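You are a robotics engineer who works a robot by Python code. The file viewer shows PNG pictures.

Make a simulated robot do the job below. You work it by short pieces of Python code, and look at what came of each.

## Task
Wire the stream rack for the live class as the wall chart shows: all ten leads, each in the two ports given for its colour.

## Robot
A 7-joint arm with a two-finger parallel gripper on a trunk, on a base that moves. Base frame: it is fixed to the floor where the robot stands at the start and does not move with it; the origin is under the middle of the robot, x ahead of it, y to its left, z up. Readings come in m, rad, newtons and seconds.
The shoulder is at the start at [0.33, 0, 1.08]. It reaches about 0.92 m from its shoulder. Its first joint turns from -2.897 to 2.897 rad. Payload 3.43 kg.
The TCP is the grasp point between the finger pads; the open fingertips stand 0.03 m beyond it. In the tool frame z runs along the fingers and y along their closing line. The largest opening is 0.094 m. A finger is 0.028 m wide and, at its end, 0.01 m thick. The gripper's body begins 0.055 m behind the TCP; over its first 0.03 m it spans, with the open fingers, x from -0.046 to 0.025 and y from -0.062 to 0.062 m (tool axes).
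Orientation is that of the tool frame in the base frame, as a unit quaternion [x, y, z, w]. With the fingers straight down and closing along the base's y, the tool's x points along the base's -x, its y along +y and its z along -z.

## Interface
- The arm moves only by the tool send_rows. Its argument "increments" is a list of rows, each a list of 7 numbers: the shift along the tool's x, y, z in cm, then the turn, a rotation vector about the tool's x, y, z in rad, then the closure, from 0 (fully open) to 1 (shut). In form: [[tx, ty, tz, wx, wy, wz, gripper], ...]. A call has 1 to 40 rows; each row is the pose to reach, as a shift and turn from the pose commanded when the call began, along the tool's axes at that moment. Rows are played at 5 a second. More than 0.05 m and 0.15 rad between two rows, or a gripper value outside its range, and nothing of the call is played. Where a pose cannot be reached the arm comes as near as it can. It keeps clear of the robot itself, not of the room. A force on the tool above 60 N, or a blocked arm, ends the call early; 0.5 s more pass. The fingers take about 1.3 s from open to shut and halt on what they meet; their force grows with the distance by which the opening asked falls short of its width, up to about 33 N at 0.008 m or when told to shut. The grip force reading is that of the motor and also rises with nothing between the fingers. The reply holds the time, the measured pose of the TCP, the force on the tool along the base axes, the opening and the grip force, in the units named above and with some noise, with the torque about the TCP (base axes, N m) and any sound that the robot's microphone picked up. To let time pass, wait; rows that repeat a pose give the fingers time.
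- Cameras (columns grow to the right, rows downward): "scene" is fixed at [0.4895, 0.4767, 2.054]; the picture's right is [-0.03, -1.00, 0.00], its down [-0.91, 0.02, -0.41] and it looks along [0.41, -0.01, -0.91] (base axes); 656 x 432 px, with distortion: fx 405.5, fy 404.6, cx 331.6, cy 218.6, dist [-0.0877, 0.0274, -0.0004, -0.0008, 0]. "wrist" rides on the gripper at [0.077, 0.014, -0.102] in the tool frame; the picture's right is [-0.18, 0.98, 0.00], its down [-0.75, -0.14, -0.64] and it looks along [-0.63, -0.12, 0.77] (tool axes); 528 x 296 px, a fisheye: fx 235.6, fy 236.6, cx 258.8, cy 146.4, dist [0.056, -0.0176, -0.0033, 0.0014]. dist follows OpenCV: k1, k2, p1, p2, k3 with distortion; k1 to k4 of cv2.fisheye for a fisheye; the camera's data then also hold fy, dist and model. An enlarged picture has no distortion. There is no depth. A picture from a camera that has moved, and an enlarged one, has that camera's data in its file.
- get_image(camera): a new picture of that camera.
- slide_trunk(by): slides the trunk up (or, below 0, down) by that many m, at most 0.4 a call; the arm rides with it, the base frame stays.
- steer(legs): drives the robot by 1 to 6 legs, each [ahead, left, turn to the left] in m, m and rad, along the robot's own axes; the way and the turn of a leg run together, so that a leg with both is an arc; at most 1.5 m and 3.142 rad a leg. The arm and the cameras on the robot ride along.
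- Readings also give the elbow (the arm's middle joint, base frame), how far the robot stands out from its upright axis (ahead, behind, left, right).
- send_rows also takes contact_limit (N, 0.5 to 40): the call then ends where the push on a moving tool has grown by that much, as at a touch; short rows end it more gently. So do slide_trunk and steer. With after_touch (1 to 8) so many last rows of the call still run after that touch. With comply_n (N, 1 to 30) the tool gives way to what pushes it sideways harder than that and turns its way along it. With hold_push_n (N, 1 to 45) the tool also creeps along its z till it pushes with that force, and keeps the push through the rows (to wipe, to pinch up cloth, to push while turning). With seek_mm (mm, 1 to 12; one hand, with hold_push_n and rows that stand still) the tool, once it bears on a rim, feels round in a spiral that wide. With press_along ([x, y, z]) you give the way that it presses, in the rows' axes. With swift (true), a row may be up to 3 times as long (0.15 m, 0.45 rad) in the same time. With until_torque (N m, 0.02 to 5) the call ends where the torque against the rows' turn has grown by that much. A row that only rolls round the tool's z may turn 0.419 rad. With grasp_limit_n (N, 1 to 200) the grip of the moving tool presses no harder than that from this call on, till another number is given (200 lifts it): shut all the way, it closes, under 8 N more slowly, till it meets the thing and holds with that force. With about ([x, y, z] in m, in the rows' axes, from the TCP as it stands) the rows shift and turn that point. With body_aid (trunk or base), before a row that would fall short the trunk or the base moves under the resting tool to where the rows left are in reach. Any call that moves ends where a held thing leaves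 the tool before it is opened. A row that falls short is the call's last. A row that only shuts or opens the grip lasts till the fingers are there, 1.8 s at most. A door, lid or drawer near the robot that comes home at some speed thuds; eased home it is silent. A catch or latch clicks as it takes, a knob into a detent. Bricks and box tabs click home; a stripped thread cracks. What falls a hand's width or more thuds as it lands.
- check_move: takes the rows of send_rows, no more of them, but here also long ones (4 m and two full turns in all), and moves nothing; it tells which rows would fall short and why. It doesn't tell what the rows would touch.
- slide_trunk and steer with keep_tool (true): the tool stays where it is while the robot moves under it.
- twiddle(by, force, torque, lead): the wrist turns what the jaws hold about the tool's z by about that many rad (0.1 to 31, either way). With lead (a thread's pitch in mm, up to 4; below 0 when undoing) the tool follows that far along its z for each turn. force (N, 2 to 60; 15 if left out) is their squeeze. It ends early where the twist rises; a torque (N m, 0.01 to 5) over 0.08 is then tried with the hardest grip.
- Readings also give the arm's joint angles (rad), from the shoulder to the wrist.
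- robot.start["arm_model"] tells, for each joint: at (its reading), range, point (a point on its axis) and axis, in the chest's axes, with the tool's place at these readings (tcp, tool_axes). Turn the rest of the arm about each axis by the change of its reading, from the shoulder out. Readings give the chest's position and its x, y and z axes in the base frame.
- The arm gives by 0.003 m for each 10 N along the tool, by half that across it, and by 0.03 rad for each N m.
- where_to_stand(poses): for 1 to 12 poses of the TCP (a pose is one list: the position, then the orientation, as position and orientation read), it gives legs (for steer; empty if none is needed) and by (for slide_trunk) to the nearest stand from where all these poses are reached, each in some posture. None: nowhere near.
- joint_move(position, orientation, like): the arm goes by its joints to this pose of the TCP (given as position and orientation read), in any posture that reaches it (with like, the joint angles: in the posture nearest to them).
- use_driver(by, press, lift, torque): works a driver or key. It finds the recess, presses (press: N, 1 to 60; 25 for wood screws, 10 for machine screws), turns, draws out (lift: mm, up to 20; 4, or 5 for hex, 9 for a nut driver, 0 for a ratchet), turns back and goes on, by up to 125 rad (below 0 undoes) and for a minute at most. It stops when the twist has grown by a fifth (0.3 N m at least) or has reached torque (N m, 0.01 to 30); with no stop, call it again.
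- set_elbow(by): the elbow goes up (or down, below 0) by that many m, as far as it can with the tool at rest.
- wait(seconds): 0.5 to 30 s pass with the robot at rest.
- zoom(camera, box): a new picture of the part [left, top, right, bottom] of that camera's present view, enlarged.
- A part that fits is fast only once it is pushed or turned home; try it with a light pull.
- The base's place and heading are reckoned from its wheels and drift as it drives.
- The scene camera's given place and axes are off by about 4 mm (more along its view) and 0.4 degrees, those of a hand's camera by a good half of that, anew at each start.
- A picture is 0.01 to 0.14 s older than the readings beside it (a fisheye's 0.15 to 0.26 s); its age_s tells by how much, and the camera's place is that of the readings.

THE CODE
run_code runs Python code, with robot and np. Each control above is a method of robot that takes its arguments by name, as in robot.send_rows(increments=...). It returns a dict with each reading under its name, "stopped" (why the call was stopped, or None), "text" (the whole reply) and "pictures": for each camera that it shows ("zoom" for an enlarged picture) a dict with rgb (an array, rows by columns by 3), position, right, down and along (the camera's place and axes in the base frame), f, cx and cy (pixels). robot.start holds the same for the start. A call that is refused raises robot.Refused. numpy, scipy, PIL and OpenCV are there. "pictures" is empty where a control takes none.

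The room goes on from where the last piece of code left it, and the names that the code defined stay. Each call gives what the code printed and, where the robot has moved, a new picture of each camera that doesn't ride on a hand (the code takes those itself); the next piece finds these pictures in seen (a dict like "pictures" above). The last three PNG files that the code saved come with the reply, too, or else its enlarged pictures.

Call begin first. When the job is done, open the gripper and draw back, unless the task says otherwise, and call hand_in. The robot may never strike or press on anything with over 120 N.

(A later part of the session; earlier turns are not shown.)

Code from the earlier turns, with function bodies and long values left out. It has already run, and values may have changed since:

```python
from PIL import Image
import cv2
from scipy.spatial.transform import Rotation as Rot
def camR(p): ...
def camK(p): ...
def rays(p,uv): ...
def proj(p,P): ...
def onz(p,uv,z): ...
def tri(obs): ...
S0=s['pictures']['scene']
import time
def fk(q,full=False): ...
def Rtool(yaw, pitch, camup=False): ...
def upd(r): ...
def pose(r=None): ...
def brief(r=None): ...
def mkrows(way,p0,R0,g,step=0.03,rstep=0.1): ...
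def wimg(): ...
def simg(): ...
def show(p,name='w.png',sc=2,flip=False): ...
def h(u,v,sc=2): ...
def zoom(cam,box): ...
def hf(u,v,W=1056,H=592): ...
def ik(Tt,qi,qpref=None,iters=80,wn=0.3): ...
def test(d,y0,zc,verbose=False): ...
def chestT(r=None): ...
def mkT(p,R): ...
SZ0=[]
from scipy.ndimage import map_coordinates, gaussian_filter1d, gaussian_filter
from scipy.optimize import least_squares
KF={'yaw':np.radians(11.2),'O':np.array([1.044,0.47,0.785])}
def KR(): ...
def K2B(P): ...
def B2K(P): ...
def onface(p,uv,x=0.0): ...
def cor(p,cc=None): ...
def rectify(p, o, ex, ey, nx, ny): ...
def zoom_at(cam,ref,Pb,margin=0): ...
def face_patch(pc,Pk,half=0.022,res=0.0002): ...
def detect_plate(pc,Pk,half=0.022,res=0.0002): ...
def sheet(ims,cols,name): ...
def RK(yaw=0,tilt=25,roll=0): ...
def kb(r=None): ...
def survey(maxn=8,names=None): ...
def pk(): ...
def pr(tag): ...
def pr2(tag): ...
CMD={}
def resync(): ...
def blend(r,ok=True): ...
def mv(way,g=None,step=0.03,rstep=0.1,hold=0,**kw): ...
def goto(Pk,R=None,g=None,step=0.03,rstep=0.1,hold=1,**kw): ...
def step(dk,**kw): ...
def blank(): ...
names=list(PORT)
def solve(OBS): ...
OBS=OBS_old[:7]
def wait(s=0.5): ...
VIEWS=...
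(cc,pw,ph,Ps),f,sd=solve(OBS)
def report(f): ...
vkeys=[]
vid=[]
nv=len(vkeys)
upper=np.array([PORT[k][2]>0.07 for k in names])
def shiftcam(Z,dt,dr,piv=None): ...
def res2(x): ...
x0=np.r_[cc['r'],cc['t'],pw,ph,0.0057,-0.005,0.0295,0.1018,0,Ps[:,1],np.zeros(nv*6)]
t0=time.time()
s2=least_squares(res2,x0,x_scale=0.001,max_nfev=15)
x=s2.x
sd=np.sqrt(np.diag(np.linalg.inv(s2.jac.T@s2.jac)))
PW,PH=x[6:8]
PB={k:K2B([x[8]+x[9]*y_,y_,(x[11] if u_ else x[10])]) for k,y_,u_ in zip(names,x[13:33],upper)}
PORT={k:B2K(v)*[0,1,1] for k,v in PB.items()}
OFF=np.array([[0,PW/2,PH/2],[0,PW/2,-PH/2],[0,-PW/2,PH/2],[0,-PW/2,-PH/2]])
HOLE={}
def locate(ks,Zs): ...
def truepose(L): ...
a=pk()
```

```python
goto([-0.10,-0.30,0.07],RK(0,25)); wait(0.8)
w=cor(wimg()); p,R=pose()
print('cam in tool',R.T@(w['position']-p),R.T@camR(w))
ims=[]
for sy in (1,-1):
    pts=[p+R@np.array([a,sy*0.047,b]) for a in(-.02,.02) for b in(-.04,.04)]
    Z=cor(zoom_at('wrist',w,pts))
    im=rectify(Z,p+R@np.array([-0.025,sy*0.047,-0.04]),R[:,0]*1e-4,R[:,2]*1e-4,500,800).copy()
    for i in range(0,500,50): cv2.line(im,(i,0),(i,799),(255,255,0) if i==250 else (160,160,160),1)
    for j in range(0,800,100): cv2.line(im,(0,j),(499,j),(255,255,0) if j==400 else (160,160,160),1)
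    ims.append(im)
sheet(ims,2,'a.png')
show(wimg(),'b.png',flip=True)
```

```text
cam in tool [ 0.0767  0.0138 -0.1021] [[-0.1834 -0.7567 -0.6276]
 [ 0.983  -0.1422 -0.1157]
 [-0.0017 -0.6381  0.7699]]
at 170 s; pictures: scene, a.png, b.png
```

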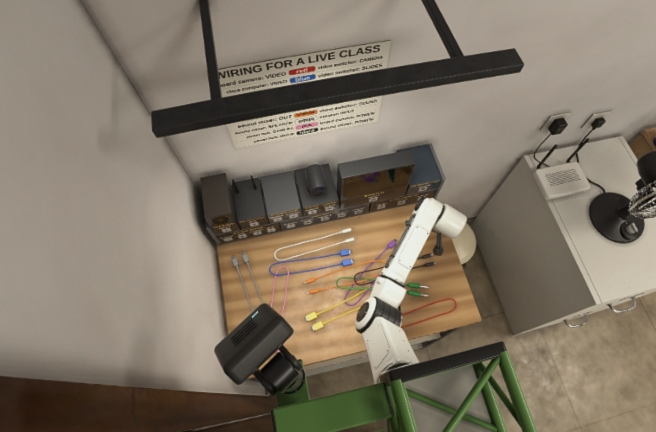

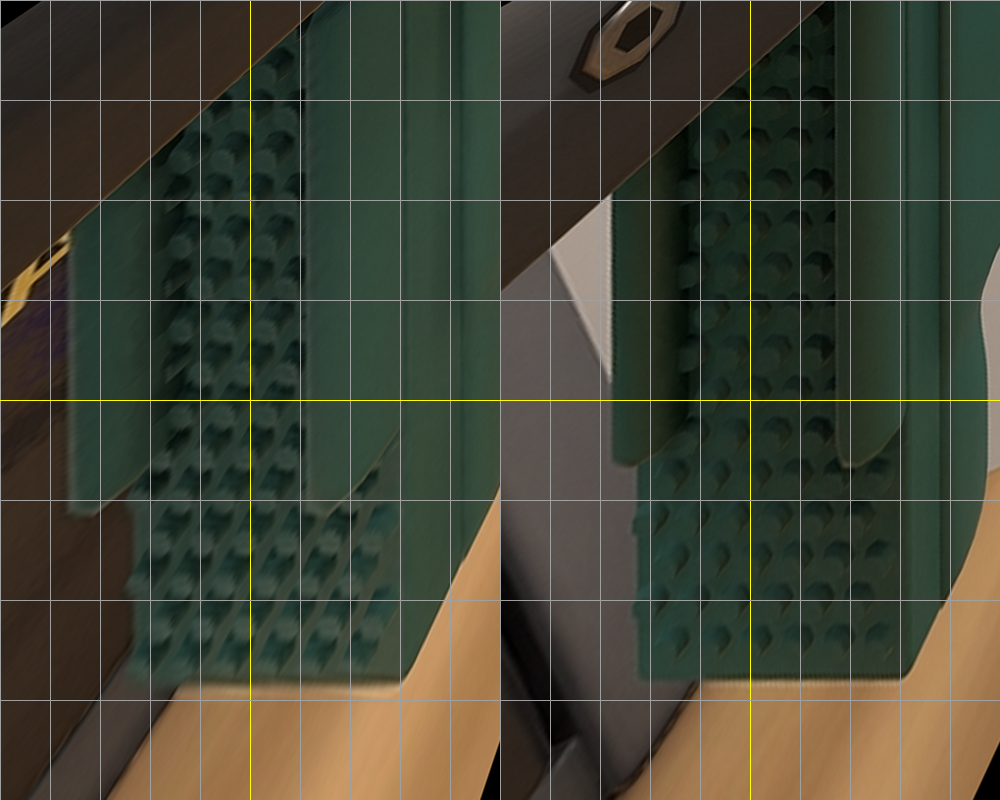

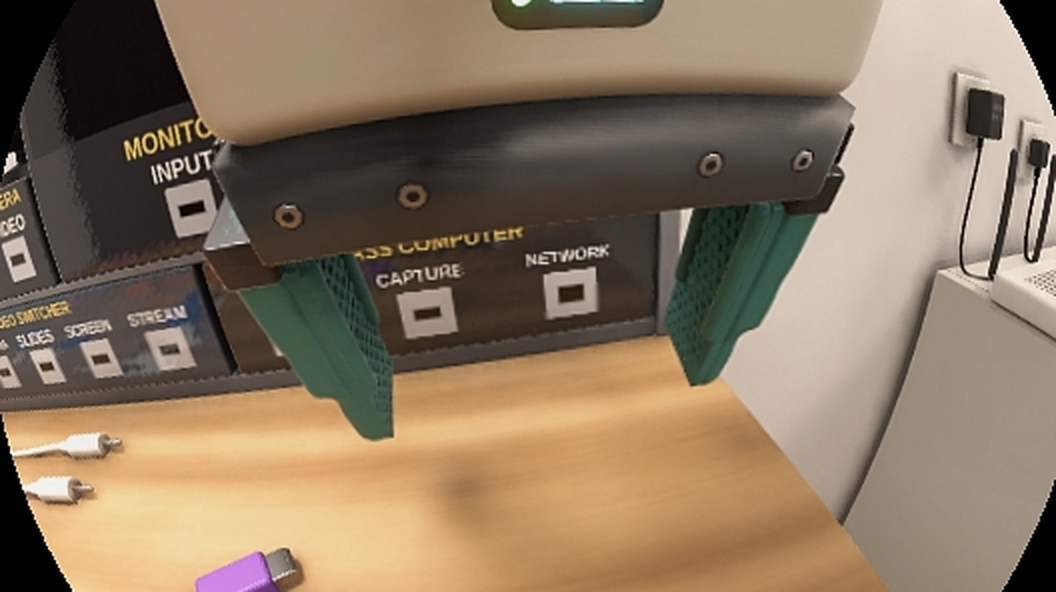

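```python
step([0,0,0],g=1.0,hold=2); wait(0.8); kb(); show(zoom('wrist',[190,50,340,200]),'a.png',1.5,True)
step([0,0,0],g=0.62,hold=2); wait(0.8); kb()
goto([-0.08,-0.295,0.045],RK(0,25)); wait(.5); kb()
r=goto([-0.08,-0.295,0.022],step=0.002,contact_limit=3); kb(); print(r['text'])
wait(0.8); kb()
show(wimg(),'b.png',flip=True)
L=locate(['pc_cap','pc_net'],[zoom('wrist',[120,90,400,200])]); print(L)
```

```text
t 173.4 K [-0.0995 -0.3008  0.0705] yaw 0.3 tilt 25.1 F [ 0.1 -0.1 -0.1] w 0.0 gf 18.6 q [-0.04  0.56  0.78  1.37 -0.09 -1.44 -0.74] elb [-0.4  -0.04  0.24] stop None []
t 175.8 K [-0.1013 -0.3009  0.0702] yaw 0.3 tilt 25.1 F [-0.4  0.2 -0.1] w 0.0362 gf 0.0 q [-0.04  0.56  0.78  1.37 -0.1  -1.44 -0.74] elb [-0.4  -0.04  0.24] stop None []
t 177.2 K [-0.0801 -0.295   0.045 ] yaw -0.2 tilt 24.8 F [ 0.   0.  -0.2] w 0.0362 gf 0.0 q [-0.01  0.58  0.76  1.23 -0.11 -1.34 -0.72] elb [-0.39 -0.04  0.25] stop None []
t 179.9 K [-0.079  -0.2942  0.0279] yaw -0.2 tilt 24.8 F [ 0.6 -0.1  1.3] w 0.0362 gf 0.1 q [ 0.    0.58  0.75  1.18 -0.1  -1.29 -0.72] elb [-0.39 -0.05  0.25] stop stopped in row 11: the force on the tool changed by as much as was asked; the commanded pose now lies on the row's line, as far along as the tool got []
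clock: 179.9
position: [1.0304, 0.167, 0.8129]
orientation: [-0.096, 0.972, 0.021, 0.214]
contact_force: [0.6, 0.0, 1.3]
moment: [0.06, 0.02, 0.01]
gripper_width: 0.0362
grasp_force: 0.1
joint angles: [0.002, 0.579, 0.752, 1.183, -0.101, -1.292, -0.721]
elbow: [0.6767, 0.3482, 1.0352]
joints allow a turn about the tool's z of: [4.363, -2.618]
trunk travel left (down, up): [-0.525, 0.085]
robot x, y, heading: [0.1213, 0.2641, 0.2]
stands out: [0.893, 0.45, 0.32, 0.323]
chest position: [0.4489, 0.3298, 1.3286]
chest axes: [[0.981, 0.1939, -0.0002], [-0.1939, 0.981, 0.0], [0.0002, 0.0, 1.0]]
stopped in row 11: the force on the tool changed by as much as was asked; the commanded pose now lies on the row's line, as far along as the tool got
t 180.7 K [-0.079  -0.2941  0.0279] yaw -0.2 tilt 24.8 F [-0.4 -0.   0.9] w 0.0362 gf 0.2 q [ 0.    0.58  0.75  1.18 -0.1  -1.29 -0.72] elb [-0.39 -0.05  0.25] stop None []
None
at 181 s; pictures: scene, a.png, b.png
```

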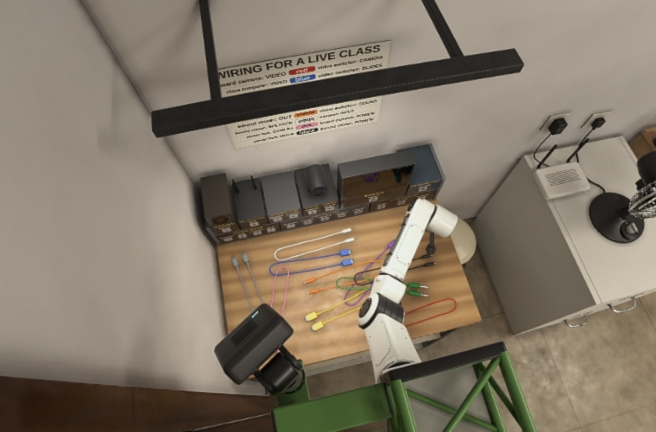

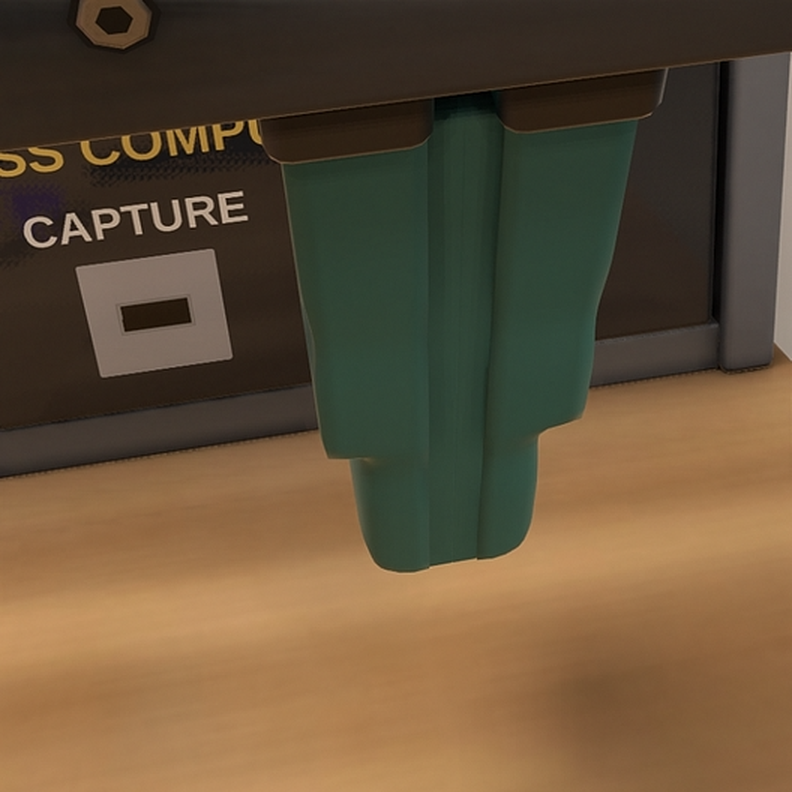

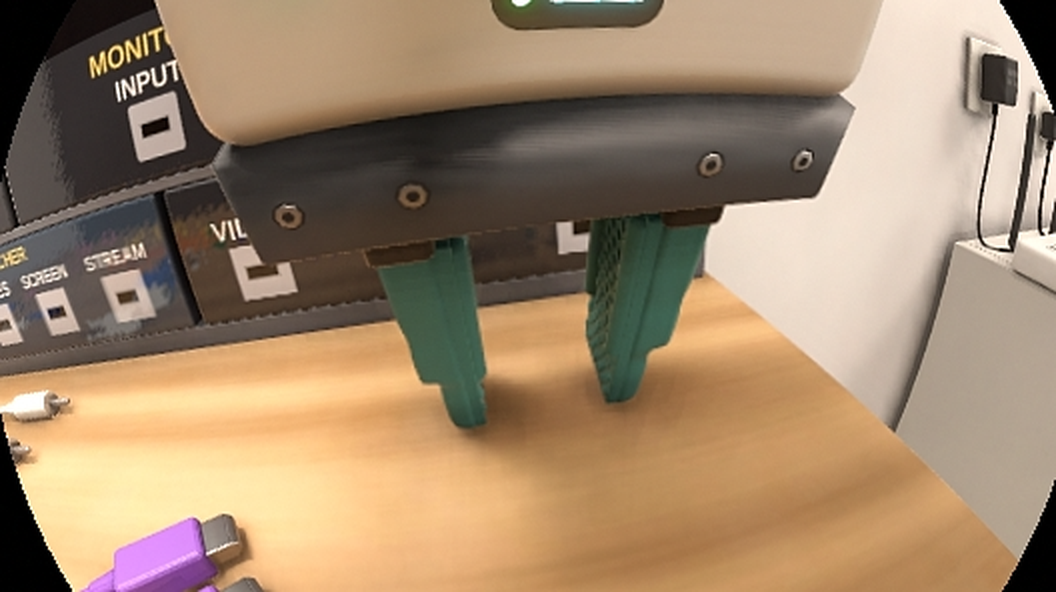

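```python
ZT=-0.0045
goto([-0.12,-0.30,0.12],RK(0,25)); wait(0.5)
SC={'r':np.zeros(3),'t':np.zeros(3)}
def scor(p): return cor(p,SC)
def face_any(Zs,k):
    for Z in Zs:
        Zc=scor(Z); uv=proj(Zc,K2B(PORT[k]+OFF*1.5)); H,W=Z['rgb'].shape[:2]
        if uv.min()>0 and uv[:,0].max()<W and uv[:,1].max()<H: return Z,Zc
    return None,None
RZ=[zoom('scene',b) for b in ([195,175,305,248],[270,160,380,233],[340,150,450,223])]
ims=[]
for k in names:
    Z,Zc=face_any(RZ,k)
    if Z is not None: ims.append(face_patch(Zc,PORT[k],0.04,0.0004))
sheet(ims,5,'a.png')
```

```text
at 183 s; pictures: scene, a.png
```

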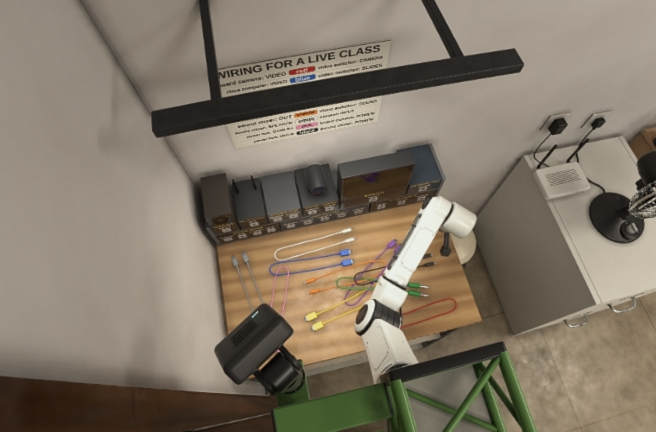

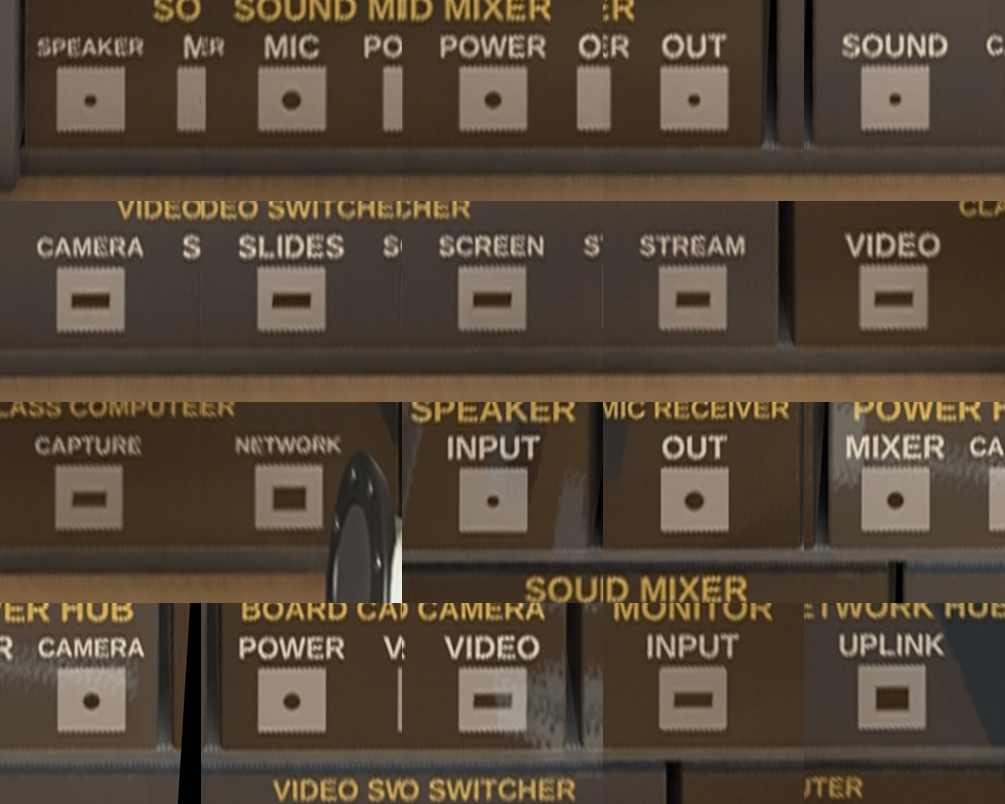

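```python
sob=[]
for k in names:
    Z,Zc=face_any(RZ,k)
    if Z is None: continue
    im=face_patch(Zc,PORT[k],0.03,0.0002).astype(float).mean(2); n=len(im); c=n//2
    hi=np.median(im[c-45:c-25,c-20:c+60]); lo=np.median(im[c+72:c+85,c-40:c+40]); m=(gaussian_filter(im,2)>(hi+lo)/2).astype(np.uint8)
    m=cv2.morphologyEx(m,cv2.MORPH_OPEN,np.ones((17,17),np.uint8))
    _,lab=cv2.connectedComponents(m); l=lab[c-40,c+20]; yy,xx=np.nonzero(lab==l)
    if l==0 or not(120<np.ptp(xx)<145 and 110<np.ptp(yy)<140): continue
    P=PORT[k]+np.array([0,-((xx.min()+xx.max())/2-c)*.0002,-((yy.min()+yy.max())/2-c)*.0002]); sob.append((K2B(PORT[k]),Z,proj(Zc,K2B(P))[0]))
def fitscene():
    def res(v):
        cc={'r':v[:3],'t':v[3:]}
        return np.concatenate([(proj(cor(Z,cc),P)[0]-uv)/0.5 for P,Z,uv in sob]+[v[:3]/0.007,v[3:]/0.006])
    s=least_squares(res,np.zeros(6),x_scale=0.001); SC['r'],SC['t']=s.x[:3],s.x[3:]; print(len(sob),s.x,np.sqrt(np.mean(s.fun[:-6]**2))*0.5)
fitscene()
def topmap(Zs,res=0.0006,z=None,x0=0.02,x1=-0.45,y0=0.41,y1=-0.41,grid=0.05,fn=scor):
    z=ZT+0.004 if z is None else z
    nx=int((y0-y1)/res); ny=int((x0-x1)/res); R=KR(); out=np.zeros((ny,nx,3),np.uint8)
    for Z in Zs:
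        Zc=fn(Z); o=K2B([x0,y0,z]); im=rectify(Zc,o,-R[:,1]*res,-R[:,0]*res,nx,ny)
        Zm=dict(Zc); Zm['rgb']=np.full_like(Z['rgb'],255); m=rectify(Zm,o,-R[:,1]*res,-R[:,0]*res,nx,ny)[...,0]>254
        m=cv2.erode(m.astype(np.uint8),np.ones((5,5),np.uint8))>0
        out[m]=im[m]
    if grid:
        ov=out.copy()
        for y in np.arange(np.ceil(y1/grid),np.floor(y0/grid)+1)*grid:
            i=int(round((y0-y)/res)); cv2.line(ov,(i,0),(i,ny),(0,0,0),1); cv2.putText(out,'%d'%round(y*100),(i+2,12),0,0.42,(0,255,255),1); cv2.putText(ov,'%d'%round(y*100),(i+2,12),0,0.42,(0,255,255),1)
        for xx in np.arange(np.ceil(x1/grid),np.floor(x0/grid)+1)*grid:
            j=int(round((x0-xx)/res)); cv2.line(ov,(0,j),(nx,j),(0,0,0),1); cv2.putText(out,'%d'%round(xx*100),(2,j-2),0,0.42,(0,255,255),1); cv2.putText(ov,'%d'%round(xx*100),(2,j-2),0,0.42,(0,255,255),1)
        out=cv2.addWeighted(out,0.75,ov,0.25,0)
    return out
Image.fromarray(topmap([S0]+SZ0)).save('a.png')
```

```text
20 [ 0.0026  0.0023  0.0012  0.0007  0.0033 -0.0002] 0.11815672507658237
at 183 s; pictures: a.png
```

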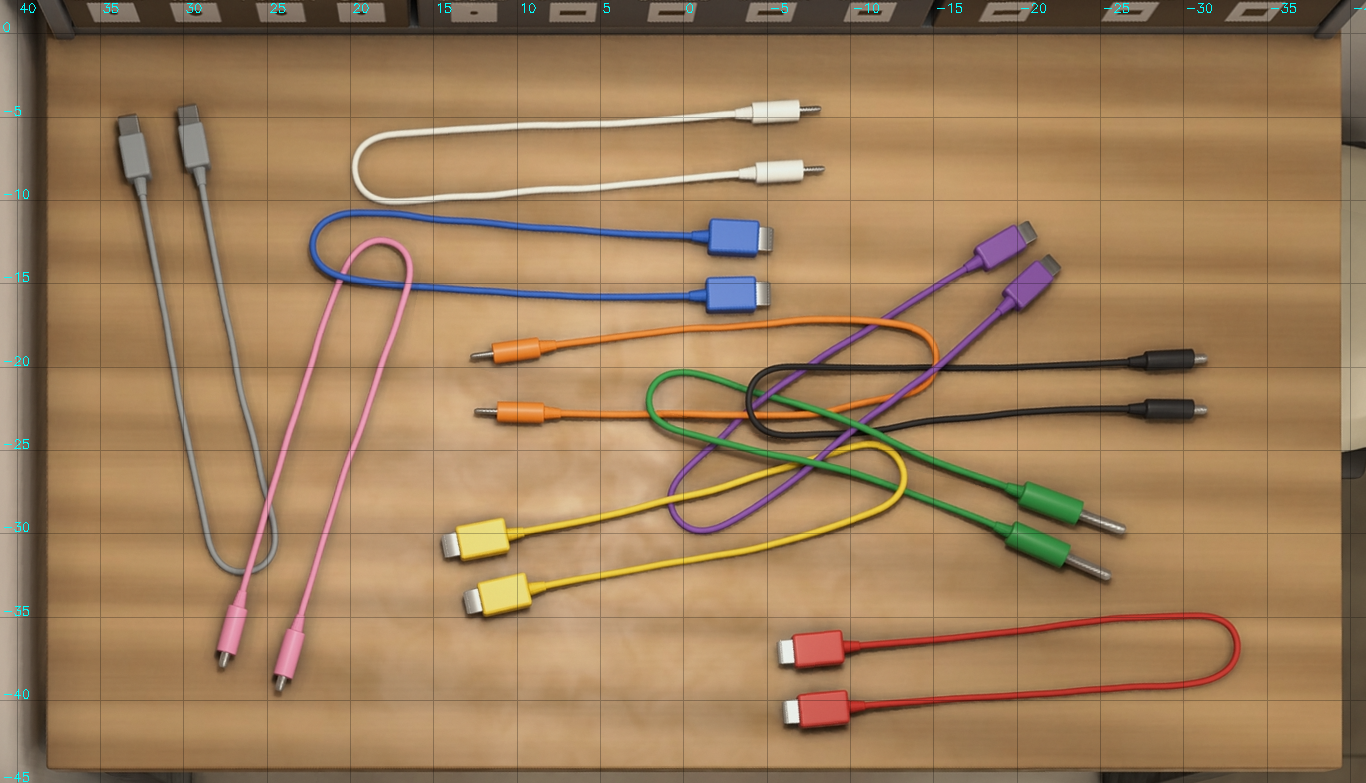

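```python
FRES=0.00015; FY0=0.385; FZ0=0.135; FNX=int(0.77/FRES); FNY=int(0.13/FRES)
VV=x[33:].reshape(-1,6).copy()
stack=[[] for _ in names]
MOS=np.zeros((FNY,FNX),np.float32); MW=np.zeros((FNY,FNX),np.float32)
for k in names:
    i0=int((FY0-PORT[k][1]-0.03)/FRES); j0=max(0,int((FZ0-PORT[k][2]-0.032)/FRES)); nx=400; ny=340; L=[]
    for (kk,Z,uv),vi in zip(OBS,vid):
        if kk!=k: continue
        Zc=shiftcam(cor(Z),VV[vi,:3],VV[vi,3:]); R=KR(); o=K2B([0,FY0-i0*FRES,FZ0-j0*FRES])
        im=rectify(Zc,o,-R[:,1]*FRES,-R[:,2]*FRES,nx,ny).astype(np.float32)
        Zm=dict(Zc); Zm['rgb']=np.full_like(Z['rgb'],255); m=rectify(Zm,o,-R[:,1]*FRES,-R[:,2]*FRES,nx,ny)[...,0]>254
        green=cv2.dilate(((im[...,1]>im[...,0]*1.25+4)&(im[...,1]>im[...,2]*1.0)).astype(np.uint8),np.ones((15,15),np.uint8))>0
        g=im.mean(2); c=(int((FZ0-PORT[k][2])/FRES)-j0); g=g/np.median(g[c-70:c-45,140:260])*150
        g[~(cv2.erode(m.astype(np.uint8),np.ones((5,5),np.uint8))>0)|green]=np.nan; L.append(g)
    import warnings
    with warnings.catch_warnings():
        warnings.simplefilter('ignore'); med=np.nanmedian(np.array(L),0)
    ok=~np.isnan(med); sl=(slice(j0,j0+ny),slice(i0,i0+nx))
    MOS[sl][ok]+=med[ok]; MW[sl][ok]+=1
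MOS=np.where(MW>0,MOS/np.maximum(MW,1),0)
sheet([np.dstack([np.clip(MOS[:,a:a+2600],0,255).astype(np.uint8)]*3)[::2,::2] for a in(0,2533)],1,'a.png')
TILT=22.0
CORNER=np.array([0.014,0,0.030])
def grasp_pose(front,head,Lb=0.0285,tilt=None,h=0.0):
    R=RK(head,TILT if tilt is None else tilt); f=np.array([np.cos(np.radians(head)),np.sin(np.radians(head)),0])
    C=np.array([front[0],front[1],ZT+h])-f*Lb
    return C-KR().T@R@CORNER,R
def gopen(w): return float(np.clip(1-(w-0.0004)/0.0941,0,1))
P,R=grasp_pose([-0.122,-0.201],-63,h=0.04)
goto(P,R,g=gopen(0.06)); wait(0.8); kb()
Za=zoom('wrist',[200,10,340,150]); show(Za,'b.png',2,True)
```

```text
t 186.4 K [-0.1346 -0.1777  0.0666] yaw -62.8 tilt 22.1 F [0.2 0.1 0. ] w 0.0601 gf 0.0 q [-0.64  0.45  1.    1.5  -0.63 -1.45  0.7 ] elb [-0.45  0.06  0.22] stop None []
at 186 s; pictures: scene, a.png, b.png
```

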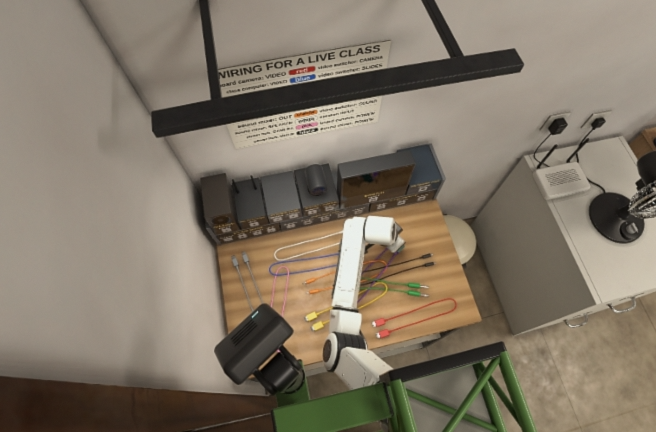

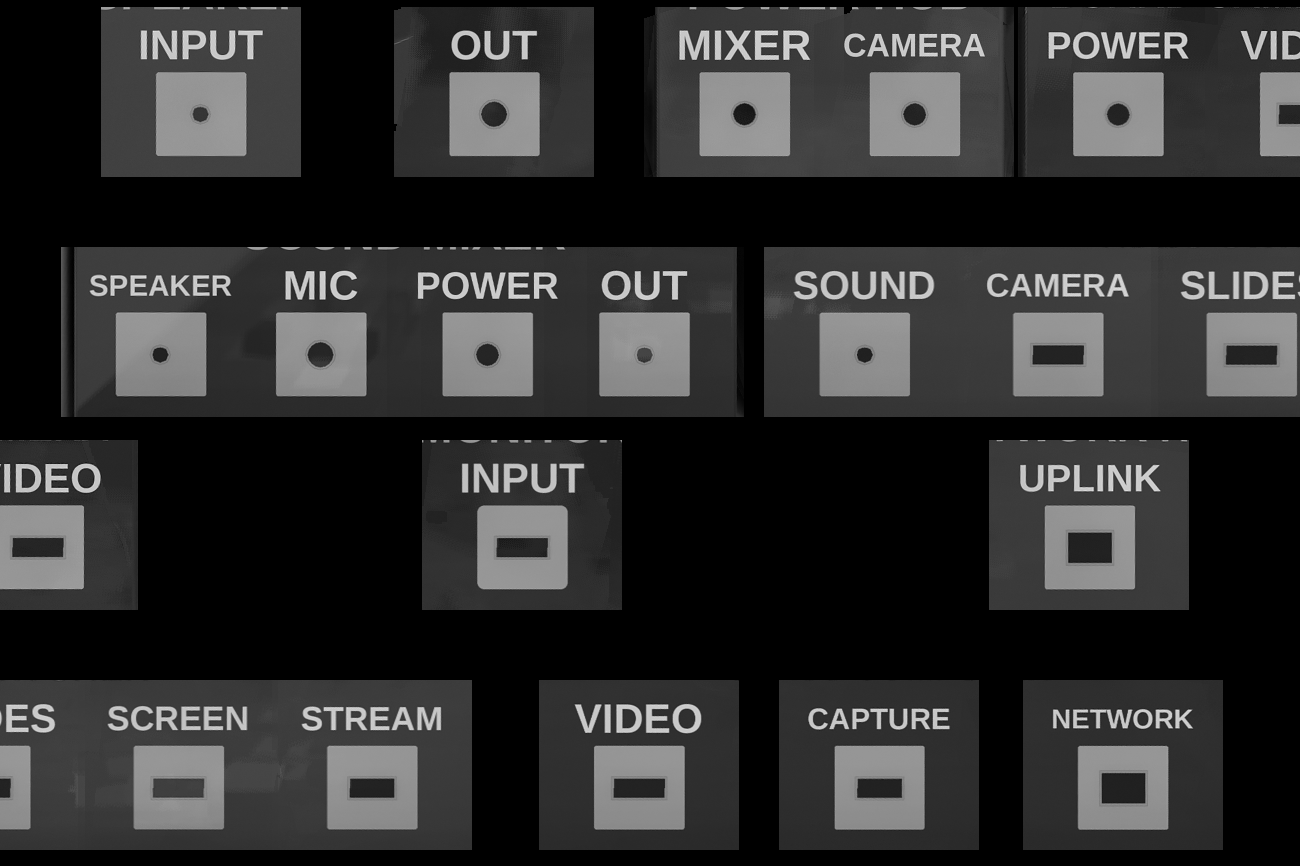

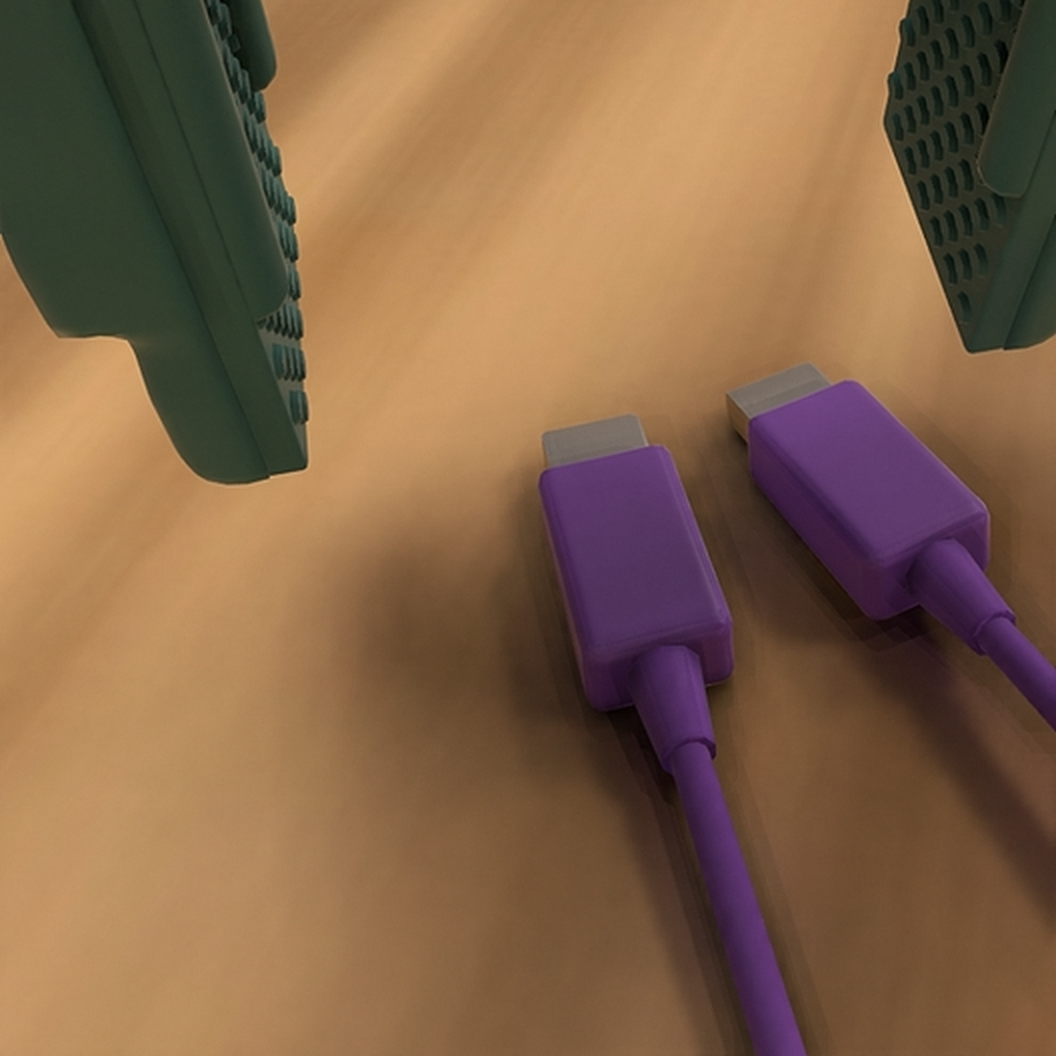

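```python
# ---- localisation on the rack face by label/plate patches
FEAT=[]
_g=gaussian_filter(MOS,1.0).astype(np.float32); _val=cv2.erode((MW>0).astype(np.uint8),np.ones((61,61),np.uint8))
for k in names:
    cand=[(a,b) for a in(-PW/2,PW/2) for b in(-PH/2,PH/2)]+[(a,0.0205) for a in(-0.016,-0.008,0,0.008,0.016)]
    for a,b in cand:
        i=int(round((FY0-PORT[k][1]-a)/FRES)); j=int(round((FZ0-PORT[k][2]-b)/FRES)); hs=26
        if not _val[j,i]: continue
        t=_g[j-hs:j+hs+1,i-hs:i+hs+1]; gy,gx=np.gradient(t); ev=np.linalg.eigvalsh([[(gx*gx).mean(),(gx*gy).mean()],[(gx*gy).mean(),(gy*gy).mean()]])
        if ev[0]>5: FEAT.append((np.array([0,FY0-i*FRES,FZ0-j*FRES]),t.copy(),k))
print(len(FEAT))
def loc2(Zs,sr=28,verbose=False):
    v=np.zeros(6); R=KR()
    for it in range(2):
        obs=[]
        for Z in Zs:
            Z0=cor(Z); Zc=shiftcam(Z0,v[:3],v[3:]); H,W=Z['rgb'].shape[:2]
            for P,t,k in FEAT:
                Pb=K2B(P)
                if (Pb-Zc['position'])@Zc['along']<0.03: continue
                uv=proj(Zc,Pb)[0]
                if not(8<uv[0]<W-8 and 8<uv[1]<H-8): continue
                s=sr if it==0 else 8; n=26+s
                im=rectify(Zc,K2B(P+[0,n*FRES,n*FRES]),-R[:,1]*FRES,-R[:,2]*FRES,2*n+1,2*n+1).astype(np.float32).mean(2)
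                m=cv2.matchTemplate(gaussian_filter(im,1.0),t,cv2.TM_CCOEFF_NORMED); j,i=np.unravel_index(m.argmax(),m.shape)
                if m[j,i]<0.9 or min(i,j)==0 or max(i,j)==2*s: continue
                di=0.5*(m[j,i-1]-m[j,i+1])/(m[j,i-1]-2*m[j,i]+m[j,i+1]); dj=0.5*(m[j-1,i]-m[j+1,i])/(m[j-1,i]-2*m[j,i]+m[j+1,i])
                obs.append((Pb,Z0,proj(Zc,K2B(P-np.array([0,i+di-s,j+dj-s])*FRES))[0],k))
        if len(obs)<3: return None
        def res(v):
            o=[(proj(shiftcam(Z0,v[:3],v[3:]),Pb)[0]-uv)/Z0['f']*np.linalg.norm(Pb-Z0['position'])/0.00008 for Pb,Z0,uv,k in obs]
            return np.concatenate(o+[v[:3]/0.002,v[3:]/0.003])
        s_=least_squares(res,v,x_scale=0.001,loss='soft_l1' if it==0 else 'cauchy',f_scale=1.5); v=s_.x
    e=np.linalg.norm(s_.fun[:-6].reshape(-1,2),axis=1)*0.08
    return v,(len(obs),sorted({o[3] for o in obs})),float(np.median(e)),obs[0][1]['position']
# ---- plug models: origin at the body's front face on the axis, x forward
DIM={'usb':dict(kind='box',L=.030,W=.016,H=.009,tl=.010,tw=.012,th=.0045,cl=.010,c0=.0036,c1=.0027)}
def parts(D):
    a=np.linspace(0,2*np.pi,24,endpoint=False); ring=lambda x,r:np.c_[np.full(24,x),r*np.cos(a),r*np.sin(a)]
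    if D['kind']=='box':
        b=D.get('b',0.0012); sph=np.array([[i,j,k] for i in(-1,0,1) for j in(-1,0,1) for k in(-1,0,1) if (i,j,k)!=(0,0,0)],float); sph/=np.linalg.norm(sph,axis=1,keepdims=True)
        body=np.concatenate([np.array([x,y*(D['W']/2-b),z*(D['H']/2-b)])+sph*b for x in(-b,-D['L']+b) for y in(-1,1) for z in(-1,1)])
        tip=np.array([[x,y*D['tw']/2,z*D['th']/2] for x in(0,D['tl']) for y in(-1,1) for z in(-1,1)])
    else:
        b=D.get('b',0.0006); r=D['W']/2
        body=np.concatenate([ring(0,r-b),ring(-b,r),ring(-D['L']+b,r),ring(-D['L'],r-b)])
        tip=np.concatenate([ring(0,D['tw']/2),ring(D['tl']-0.001,D['tw']/2),ring(D['tl'],D['tw']/4)])
    cone=np.concatenate([ring(-D['L'],D['c0']),ring(-D['L']-D['cl'],D['c1'])])
    return body,cone,tip
def plugT(front,head,pitch=0,roll=0):
    return mkT(K2B(front),KR()@Rot.from_euler('ZYX',np.radians([head,-pitch,roll])).as_matrix())
def tf(T,P): return np.array(P)@T[:3,:3].T+T[:3,3]
def chroma(rgb):
    f=rgb.astype(np.float32)+4; return f/f.sum(2,keepdims=True)
def contour_obs(Zc,T,D,sr,c0=None,ch=None,thr=0.03):
    ch=chroma(Zc['rgb']) if ch is None else ch; H,W=ch.shape[:2]
    pp=parts(D); uv=[proj(Zc,tf(T,p)) for p in pp]; hull=[cv2.convexHull(u.astype(np.float32),returnPoints=False).ravel() for u in uv]
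    if c0 is None:
        m=np.zeros((H,W),np.uint8); cv2.fillConvexPoly(m,uv[0][hull[0]].round().astype(np.int32),1); c0=np.median(ch[cv2.erode(m,np.ones((7,7),np.uint8))>0],0)
    dist=np.linalg.norm(ch-c0,axis=2); out=[]
    for pi in (0,1):
        hh=hull[pi]; poly=uv[pi][hh]; cen=poly.mean(0); other=uv[1-pi][hull[1-pi]].astype(np.float32)
        for a,b in zip(hh,np.roll(hh,-1)):
            A,B=uv[pi][a],uv[pi][b]; ln=np.linalg.norm(B-A)
            if ln<1.5: continue
            nrm=np.array([B[1]-A[1],A[0]-B[0]])/ln
            if nrm@(A-cen)<0: nrm=-nrm
            n=max(1,int(ln/3))
            for t in (np.arange(n)+.5)/n:
                p=A+(B-A)*t
                if cv2.pointPolygonTest(other,(float(p[0]),float(p[1])),True)>-2.5: continue
                if pi==1 and pp[1][a][0]<-D['L']-0.001 and pp[1][b][0]<-D['L']-0.001: continue
                s=np.arange(-sr-3,sr+3.01,0.5); q=p+s[:,None]*nrm
                if q.min()<0 or q[:,0].max()>W-1 or q[:,1].max()>H-1: continue
                d=map_coordinates(dist,[q[:,1],q[:,0]],order=1); g=np.gradient(gaussian_filter1d(d,1.5))
                ins=np.convolve(d,np.ones(4)/4,'same'); ins=np.roll(ins,5); ous=np.roll(ins,-10)
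                sc=g*(ins<ous*0.6); sc[:6]=0; sc[-6:]=0; k=sc.argmax()
                if ous[k]-ins[k]<thr or sc[k]<=0: continue
                # half-way crossing in linear colour
                col=np.array([map_coordinates(Zc['rgb'][...,c].astype(np.float32) if 'f32' not in Zc else Zc['f32'][...,c],[q[k-6:k+7,1],q[k-6:k+7,0]],order=1) for c in range(3)]).T
                dv=col[-2:].mean(0)-col[:2].mean(0); w=(col-col[:2].mean(0))@dv/(dv@dv+1e-6); so=s[k]+3.25-np.clip(w,0,1).sum()*0.5
                out.append((pi,a,b,t,p+so*nrm,nrm,map_coordinates(ch[...,0],[[q[k+6,1]],[q[k+6,0]]],order=1)[0],col[-1]))
    return out,c0
def isfinger(col): return col[1]>col[0]*1.12 and col[2]>col[1]*0.6 and col[1]>col[2]
def fitplug(views,x0,mk,sig,srs=(14,7,3,2),c0=None,thr=0.03):
    """mk(x,i)->(T,D) for view i"""
    x=np.array(x0,float); chs=[chroma(Z['rgb']) for Z in views]
    for Z in views: Z['f32']=Z['rgb'].astype(np.float32)
    for sr in srs:
        O=[]
        for i,Z in enumerate(views):
            T,D=mk(x,i); o,_=contour_obs(Z,T,D,sr,c0,chs[i],thr); O.append([e for e in o if not isfinger(e[7])])
        def res(xx):
            r=[]
            for i,(Z,o) in enumerate(zip(views,O)):
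                if not o: continue
                T,D=mk(xx,i); pp=parts(D); uv=[proj(Z,tf(T,p)) for p in pp[:2]]
                r.append(np.array([(uv[pi][a]*(1-t)+uv[pi][b]*t-q)@n for pi,a,b,t,q,n,_,_ in o])/1.0)
            return np.concatenate(r+[(xx-x0)/sig])
        s=least_squares(res,x,x_scale=np.array(sig),loss='soft_l1' if sr>5 else 'cauchy',f_scale=1.0 if sr>5 else 0.7); x=s.x
    e=s.fun[:-len(x)]
    return x,O,(len(e),round(float(np.median(np.abs(e))),2),round(float((np.abs(e)<1).mean()),2))
def overlay(Z,T,D,O=None,sc=2,flip=True,crop=True,extra=None):
    im=np.array(Image.fromarray(Z['rgb']).resize((Z['rgb'].shape[1]*sc,Z['rgb'].shape[0]*sc),Image.LANCZOS)); allp=[]
    for p in parts(D):
        u=(proj(Z,tf(T,p))+.5)*sc-.5; allp.append(u); cv2.polylines(im,[(cv2.convexHull(u.astype(np.float32))*16).astype(np.int32)],True,(0,255,255),1,cv2.LINE_AA,4)
    for e in (O or []): cv2.circle(im,tuple(int(v) for v in ((e[4]+.5)*sc-.5).round()),1,(255,255,0),-1)
    for P in (extra or []):
        u=(proj(Z,P)+.5)*sc-.5; cv2.polylines(im,[(u*16).astype(np.int32)],True,(255,60,60),1,cv2.LINE_AA,4)
    if crop:
        c=np.concatenate(allp); c=((c.min(0)+c.max(0))/2).astype(int); hs=300; c=np.clip(c,hs,np.array(im.shape[1::-1])-hs); im=im[c[1]-hs:c[1]+hs,c[0]-hs:c[0]+hs]
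    return im[::-1,::-1] if flip else im
goto([-0.11,-0.185,0.065],RK(10,TILT)); wait(0.8)
w=cor(wimg()); L=loc2([zoom('wrist',[170,70,350,200])]); print(L)
Zb=zoom_at('wrist',w,K2B([[-0.105,-0.22,0],[-0.15,-0.16,0],[-0.15,-0.22,0],[-0.105,-0.16,0.01]]))
Zbc=shiftcam(cor(Zb),L[0][:3],L[0][3:]); Zac=cor(Za)
def mk(x,i):
    D=dict(DIM['usb']); D.update(L=x[3],W=x[4],H=x[5],cl=x[6],c0=x[7],c1=x[8]); T=plugT([x[0],x[1],x[9]+D['H']/2],x[2])
    if i==0: T[:3,3]+=x[10:13]
    return T,D
xx,O,q=fitplug([Zac,Zbc],[-0.122,-0.201,-63,.03,.016,.009,.01,.0036,.0027,ZT,0,0,0],mk,[.003,.003,5,.002,.002,.002,.002,.001,.001,.002,.0004,.0004,.0004]); print(xx,q)
sheet([overlay(Z,*mk(xx,i),O[i]) for i,Z in enumerate([Zac,Zbc])],2,'a.png')
```

```text
178
(array([-0.0003,  0.0006, -0.0005, -0.0002,  0.0006, -0.0003]), (9, ['pc_vid']), 0.030972422664057607, array([0.8709, 0.2395, 0.9172]))
[ -0.122   -0.201  -59.7491   0.0277   0.0156   0.0094   0.01     0.0039   0.0027  -0.0048   0.0003   0.      -0.0001] (380, 0.16, 0.91)
at 190 s; pictures: scene, a.png
```

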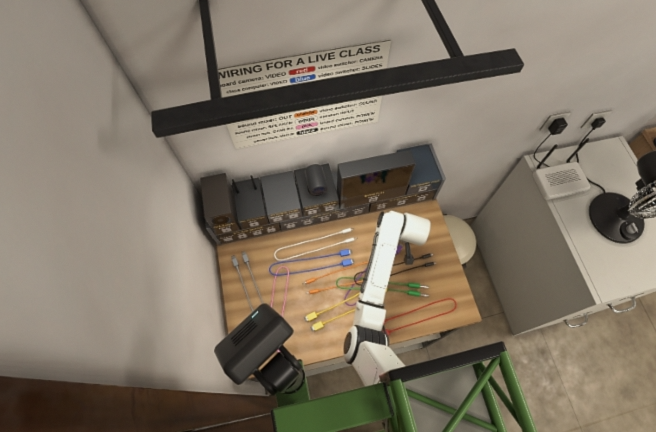

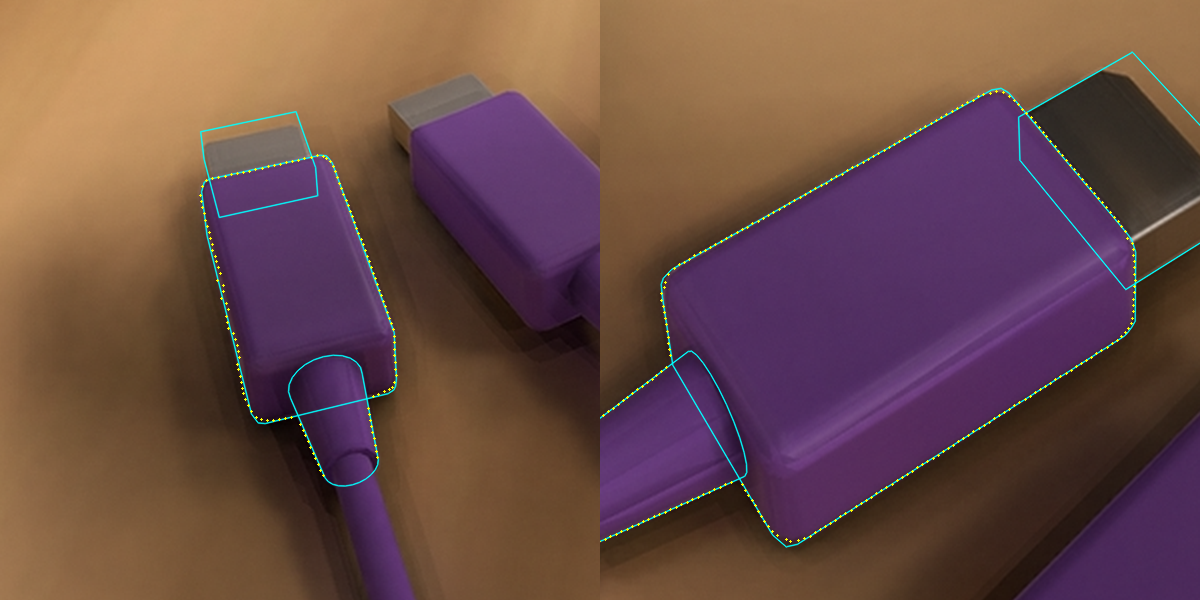

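```python
ZT=-0.0048
DIM['usb'].update(L=.0278,W=.0157,H=.0094,c0=.0039,c1=.0027,tl=.009)
def left(head): return np.array([-np.sin(np.radians(head)),np.cos(np.radians(head)),0])
def fwd(head): return np.array([np.cos(np.radians(head)),np.sin(np.radians(head)),0])
def descend(front,head,opening,side=0.0,Lb=0.0285,tilt=None,h0=0.03):
    P,R=grasp_pose(front,head,Lb,tilt); P=P+left(head)*side
    goto(P+[0,0,h0],R,g=gopen(opening),hold=3); goto(P+[0,0,0.014],R)
    r=goto(P+[0,0,-0.003],R,step=0.002,contact_limit=2.5,hold=0); wait(0.6); kb(); print('above touch height by',(pk()-P).round(4))
HB=[205,45,305,145]
def handzoom(): return zoom('wrist',HB)
def inhand(Z,D,x0,sig=(.002,.001,.002,4,4,4),srs=(20,10,4,2),thr=0.03):
    """plug pose in a level frame at the finger corner: x forward, y left, z up; head, pitch, roll"""
    Zc=cor(Z); F=handF(Z)
    def mk(x,i): return F@mkT(x[:3],Rot.from_euler('ZYX',np.radians([x[3],-x[4],x[5]])).as_matrix()),D
    x,O,q=fitplug([Zc],np.array(x0,float),mk,np.array(sig),srs,thr=thr)
    return x,q,overlay(Zc,*mk(x,0),O[0])
_w=wimg(); _p,_R=pose(); CIT_t=_R.T@(_w['position']-_p); CIT_R=_R.T@camR(_w)
def toolT(Z):
    R=camR(Z)@CIT_R.T; return mkT(Z['position']-R@CIT_t,R)
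def handL(tilt=None):
    t=np.radians(TILT if tilt is None else tilt); return mkT(CORNER,Rtool(0,t).T)
def handF(Z): return toolT(Z)@handL()
descend([-0.122,-0.201],-59.7,0.022,side=0.0012)
Z=handzoom(); D=DIM['usb']
x_,q,im=inhand(Z,D,[0.0285,-0.001,D['H']/2,0,0,0],sig=(.002,.002,.0005,3,.5,.5)); print(x_,q); Image.fromarray(im).save('a.png'); show(Z,'b.png',1.5,True)
```

```text
t 197.5 K [-0.1365 -0.177   0.028 ] yaw -59.6 tilt 22.1 F [-0.6 -0.2  1.5] w 0.0219 gf 0.0 q [-0.63  0.4   1.    1.43 -0.58 -1.35  0.7 ] elb [-0.47  0.05  0.21] stop None []
above touch height by [-0.002   0.0003 -0.0003]
[ 0.0255 -0.0011  0.0063  0.1046 -1.0323  0.4249] (164, 0.19, 0.85)
at 197 s; pictures: scene, a.png, b.png
```

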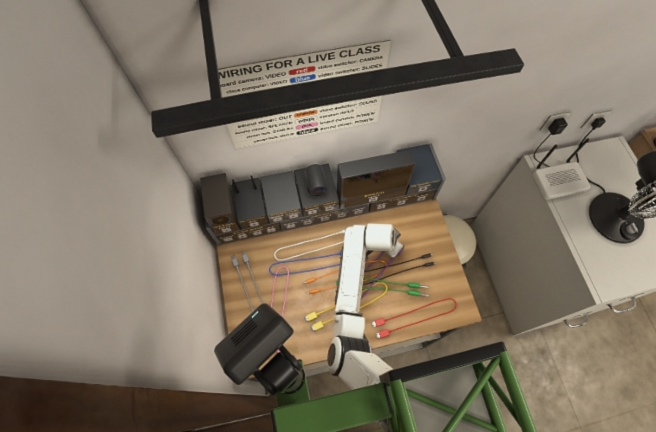

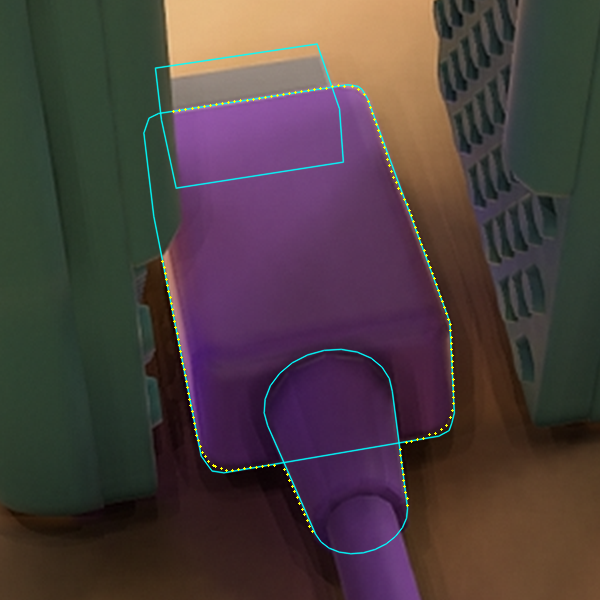

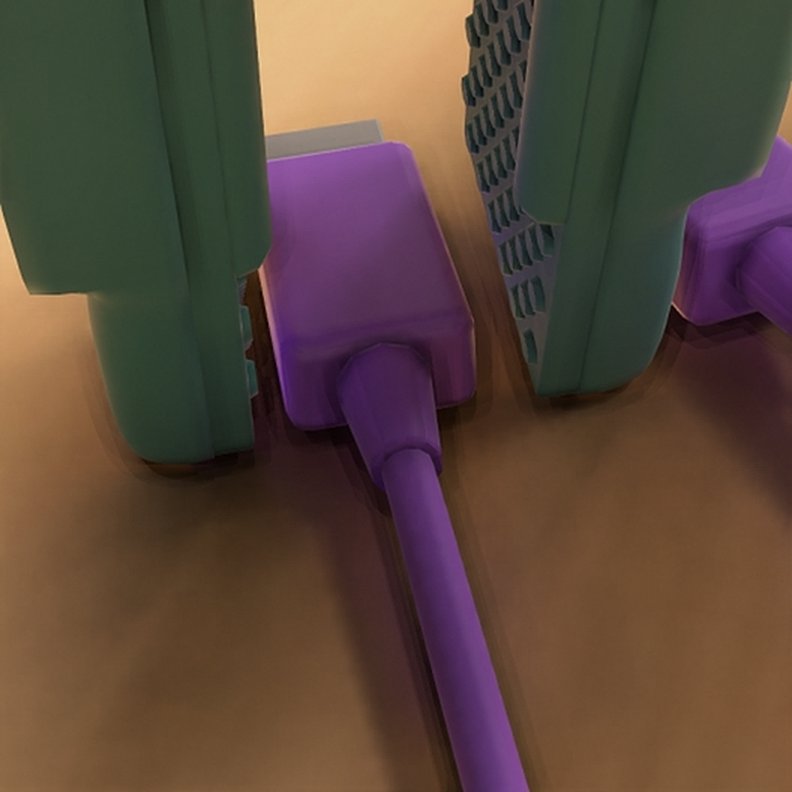

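```python
def caldim(Z,D,x0):
    Zc=cor(Z); F=handF(Z)
    def mk(x,i):
        d=dict(D); d.update(L=x[3],W=x[4],H=x[5] if D['kind']=='box' else x[4],cl=x[6],c0=x[7],c1=x[8],b=x[9])
        return F@mkT([x[0],x[1],d['H']/2],Rot.from_euler('z',np.radians(x[2])).as_matrix()),d
    x,O,q=fitplug([Zc],[x0[0],x0[1],x0[2],D['L'],D['W'],D['H'],D['cl'],D['c0'],D['c1'],D.get('b',.0012)],mk,[.003,.002,3,.0003,.001,.0003,.0003,.001,.001,.0005])
    return x,q,mk(x,0)[1],overlay(Zc,*mk(x,0),O[0])
x_,q,d,im=caldim(Z,D,[0.0275,-0.001,0]); print(x_,q)
DIM['usb']=D=d
x_,q,im0=inhand(Z,D,[0.0275,-0.001,D['H']/2,0,0,0]); print('before',x_,q)
step([0,0,0],g=1.0,hold=3); wait(0.8); kb()
Z1=handzoom(); x_,q,im1=inhand(Z1,D,[0.0275,0,D['H']/2,0,0,0]); print('shut',x_,q)
step([0,0,0.03],step=0.01); wait(0.6); kb()
Z2=handzoom(); x_,q,im2=inhand(Z2,D,[0.0275,0,D['H']/2,0,0,0]); print('lifted',x_,q)
sheet([im1,im2],2,'a.png')
```

```text
[ 0.0279 -0.0014  0.0068  0.0283  0.0162  0.0098  0.01    0.004   0.0028  0.0018] (159, 0.18, 0.96)
before [ 0.0279 -0.0014  0.0049 -0.0069 -0.0099  0.1715] (159, 0.17, 0.96)
t 199.6 K [-0.1363 -0.1768  0.028 ] yaw -59.6 tilt 22.1 F [0.1 0.4 0.9] w 0.0148 gf 33.3 q [-0.63  0.4   1.    1.43 -0.58 -1.35  0.7 ] elb [-0.47  0.05  0.21] stop None []
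shut [ 0.0296 -0.0023  0.0039  0.3457  1.1834  0.7202] (104, 0.26, 0.82)
t 201.4 K [-0.1344 -0.1783  0.0569] yaw -59.6 tilt 22.1 F [-0.2  0.  -0.1] w 0.0148 gf 33.3 q [-0.63  0.42  0.99  1.5  -0.59 -1.43  0.66] elb [-0.46  0.06  0.21] stop None []
lifted [ 0.0299 -0.0024  0.0036  0.217   0.9077 -0.0659] (103, 0.18, 0.84)
at 201 s; pictures: scene, a.png
```

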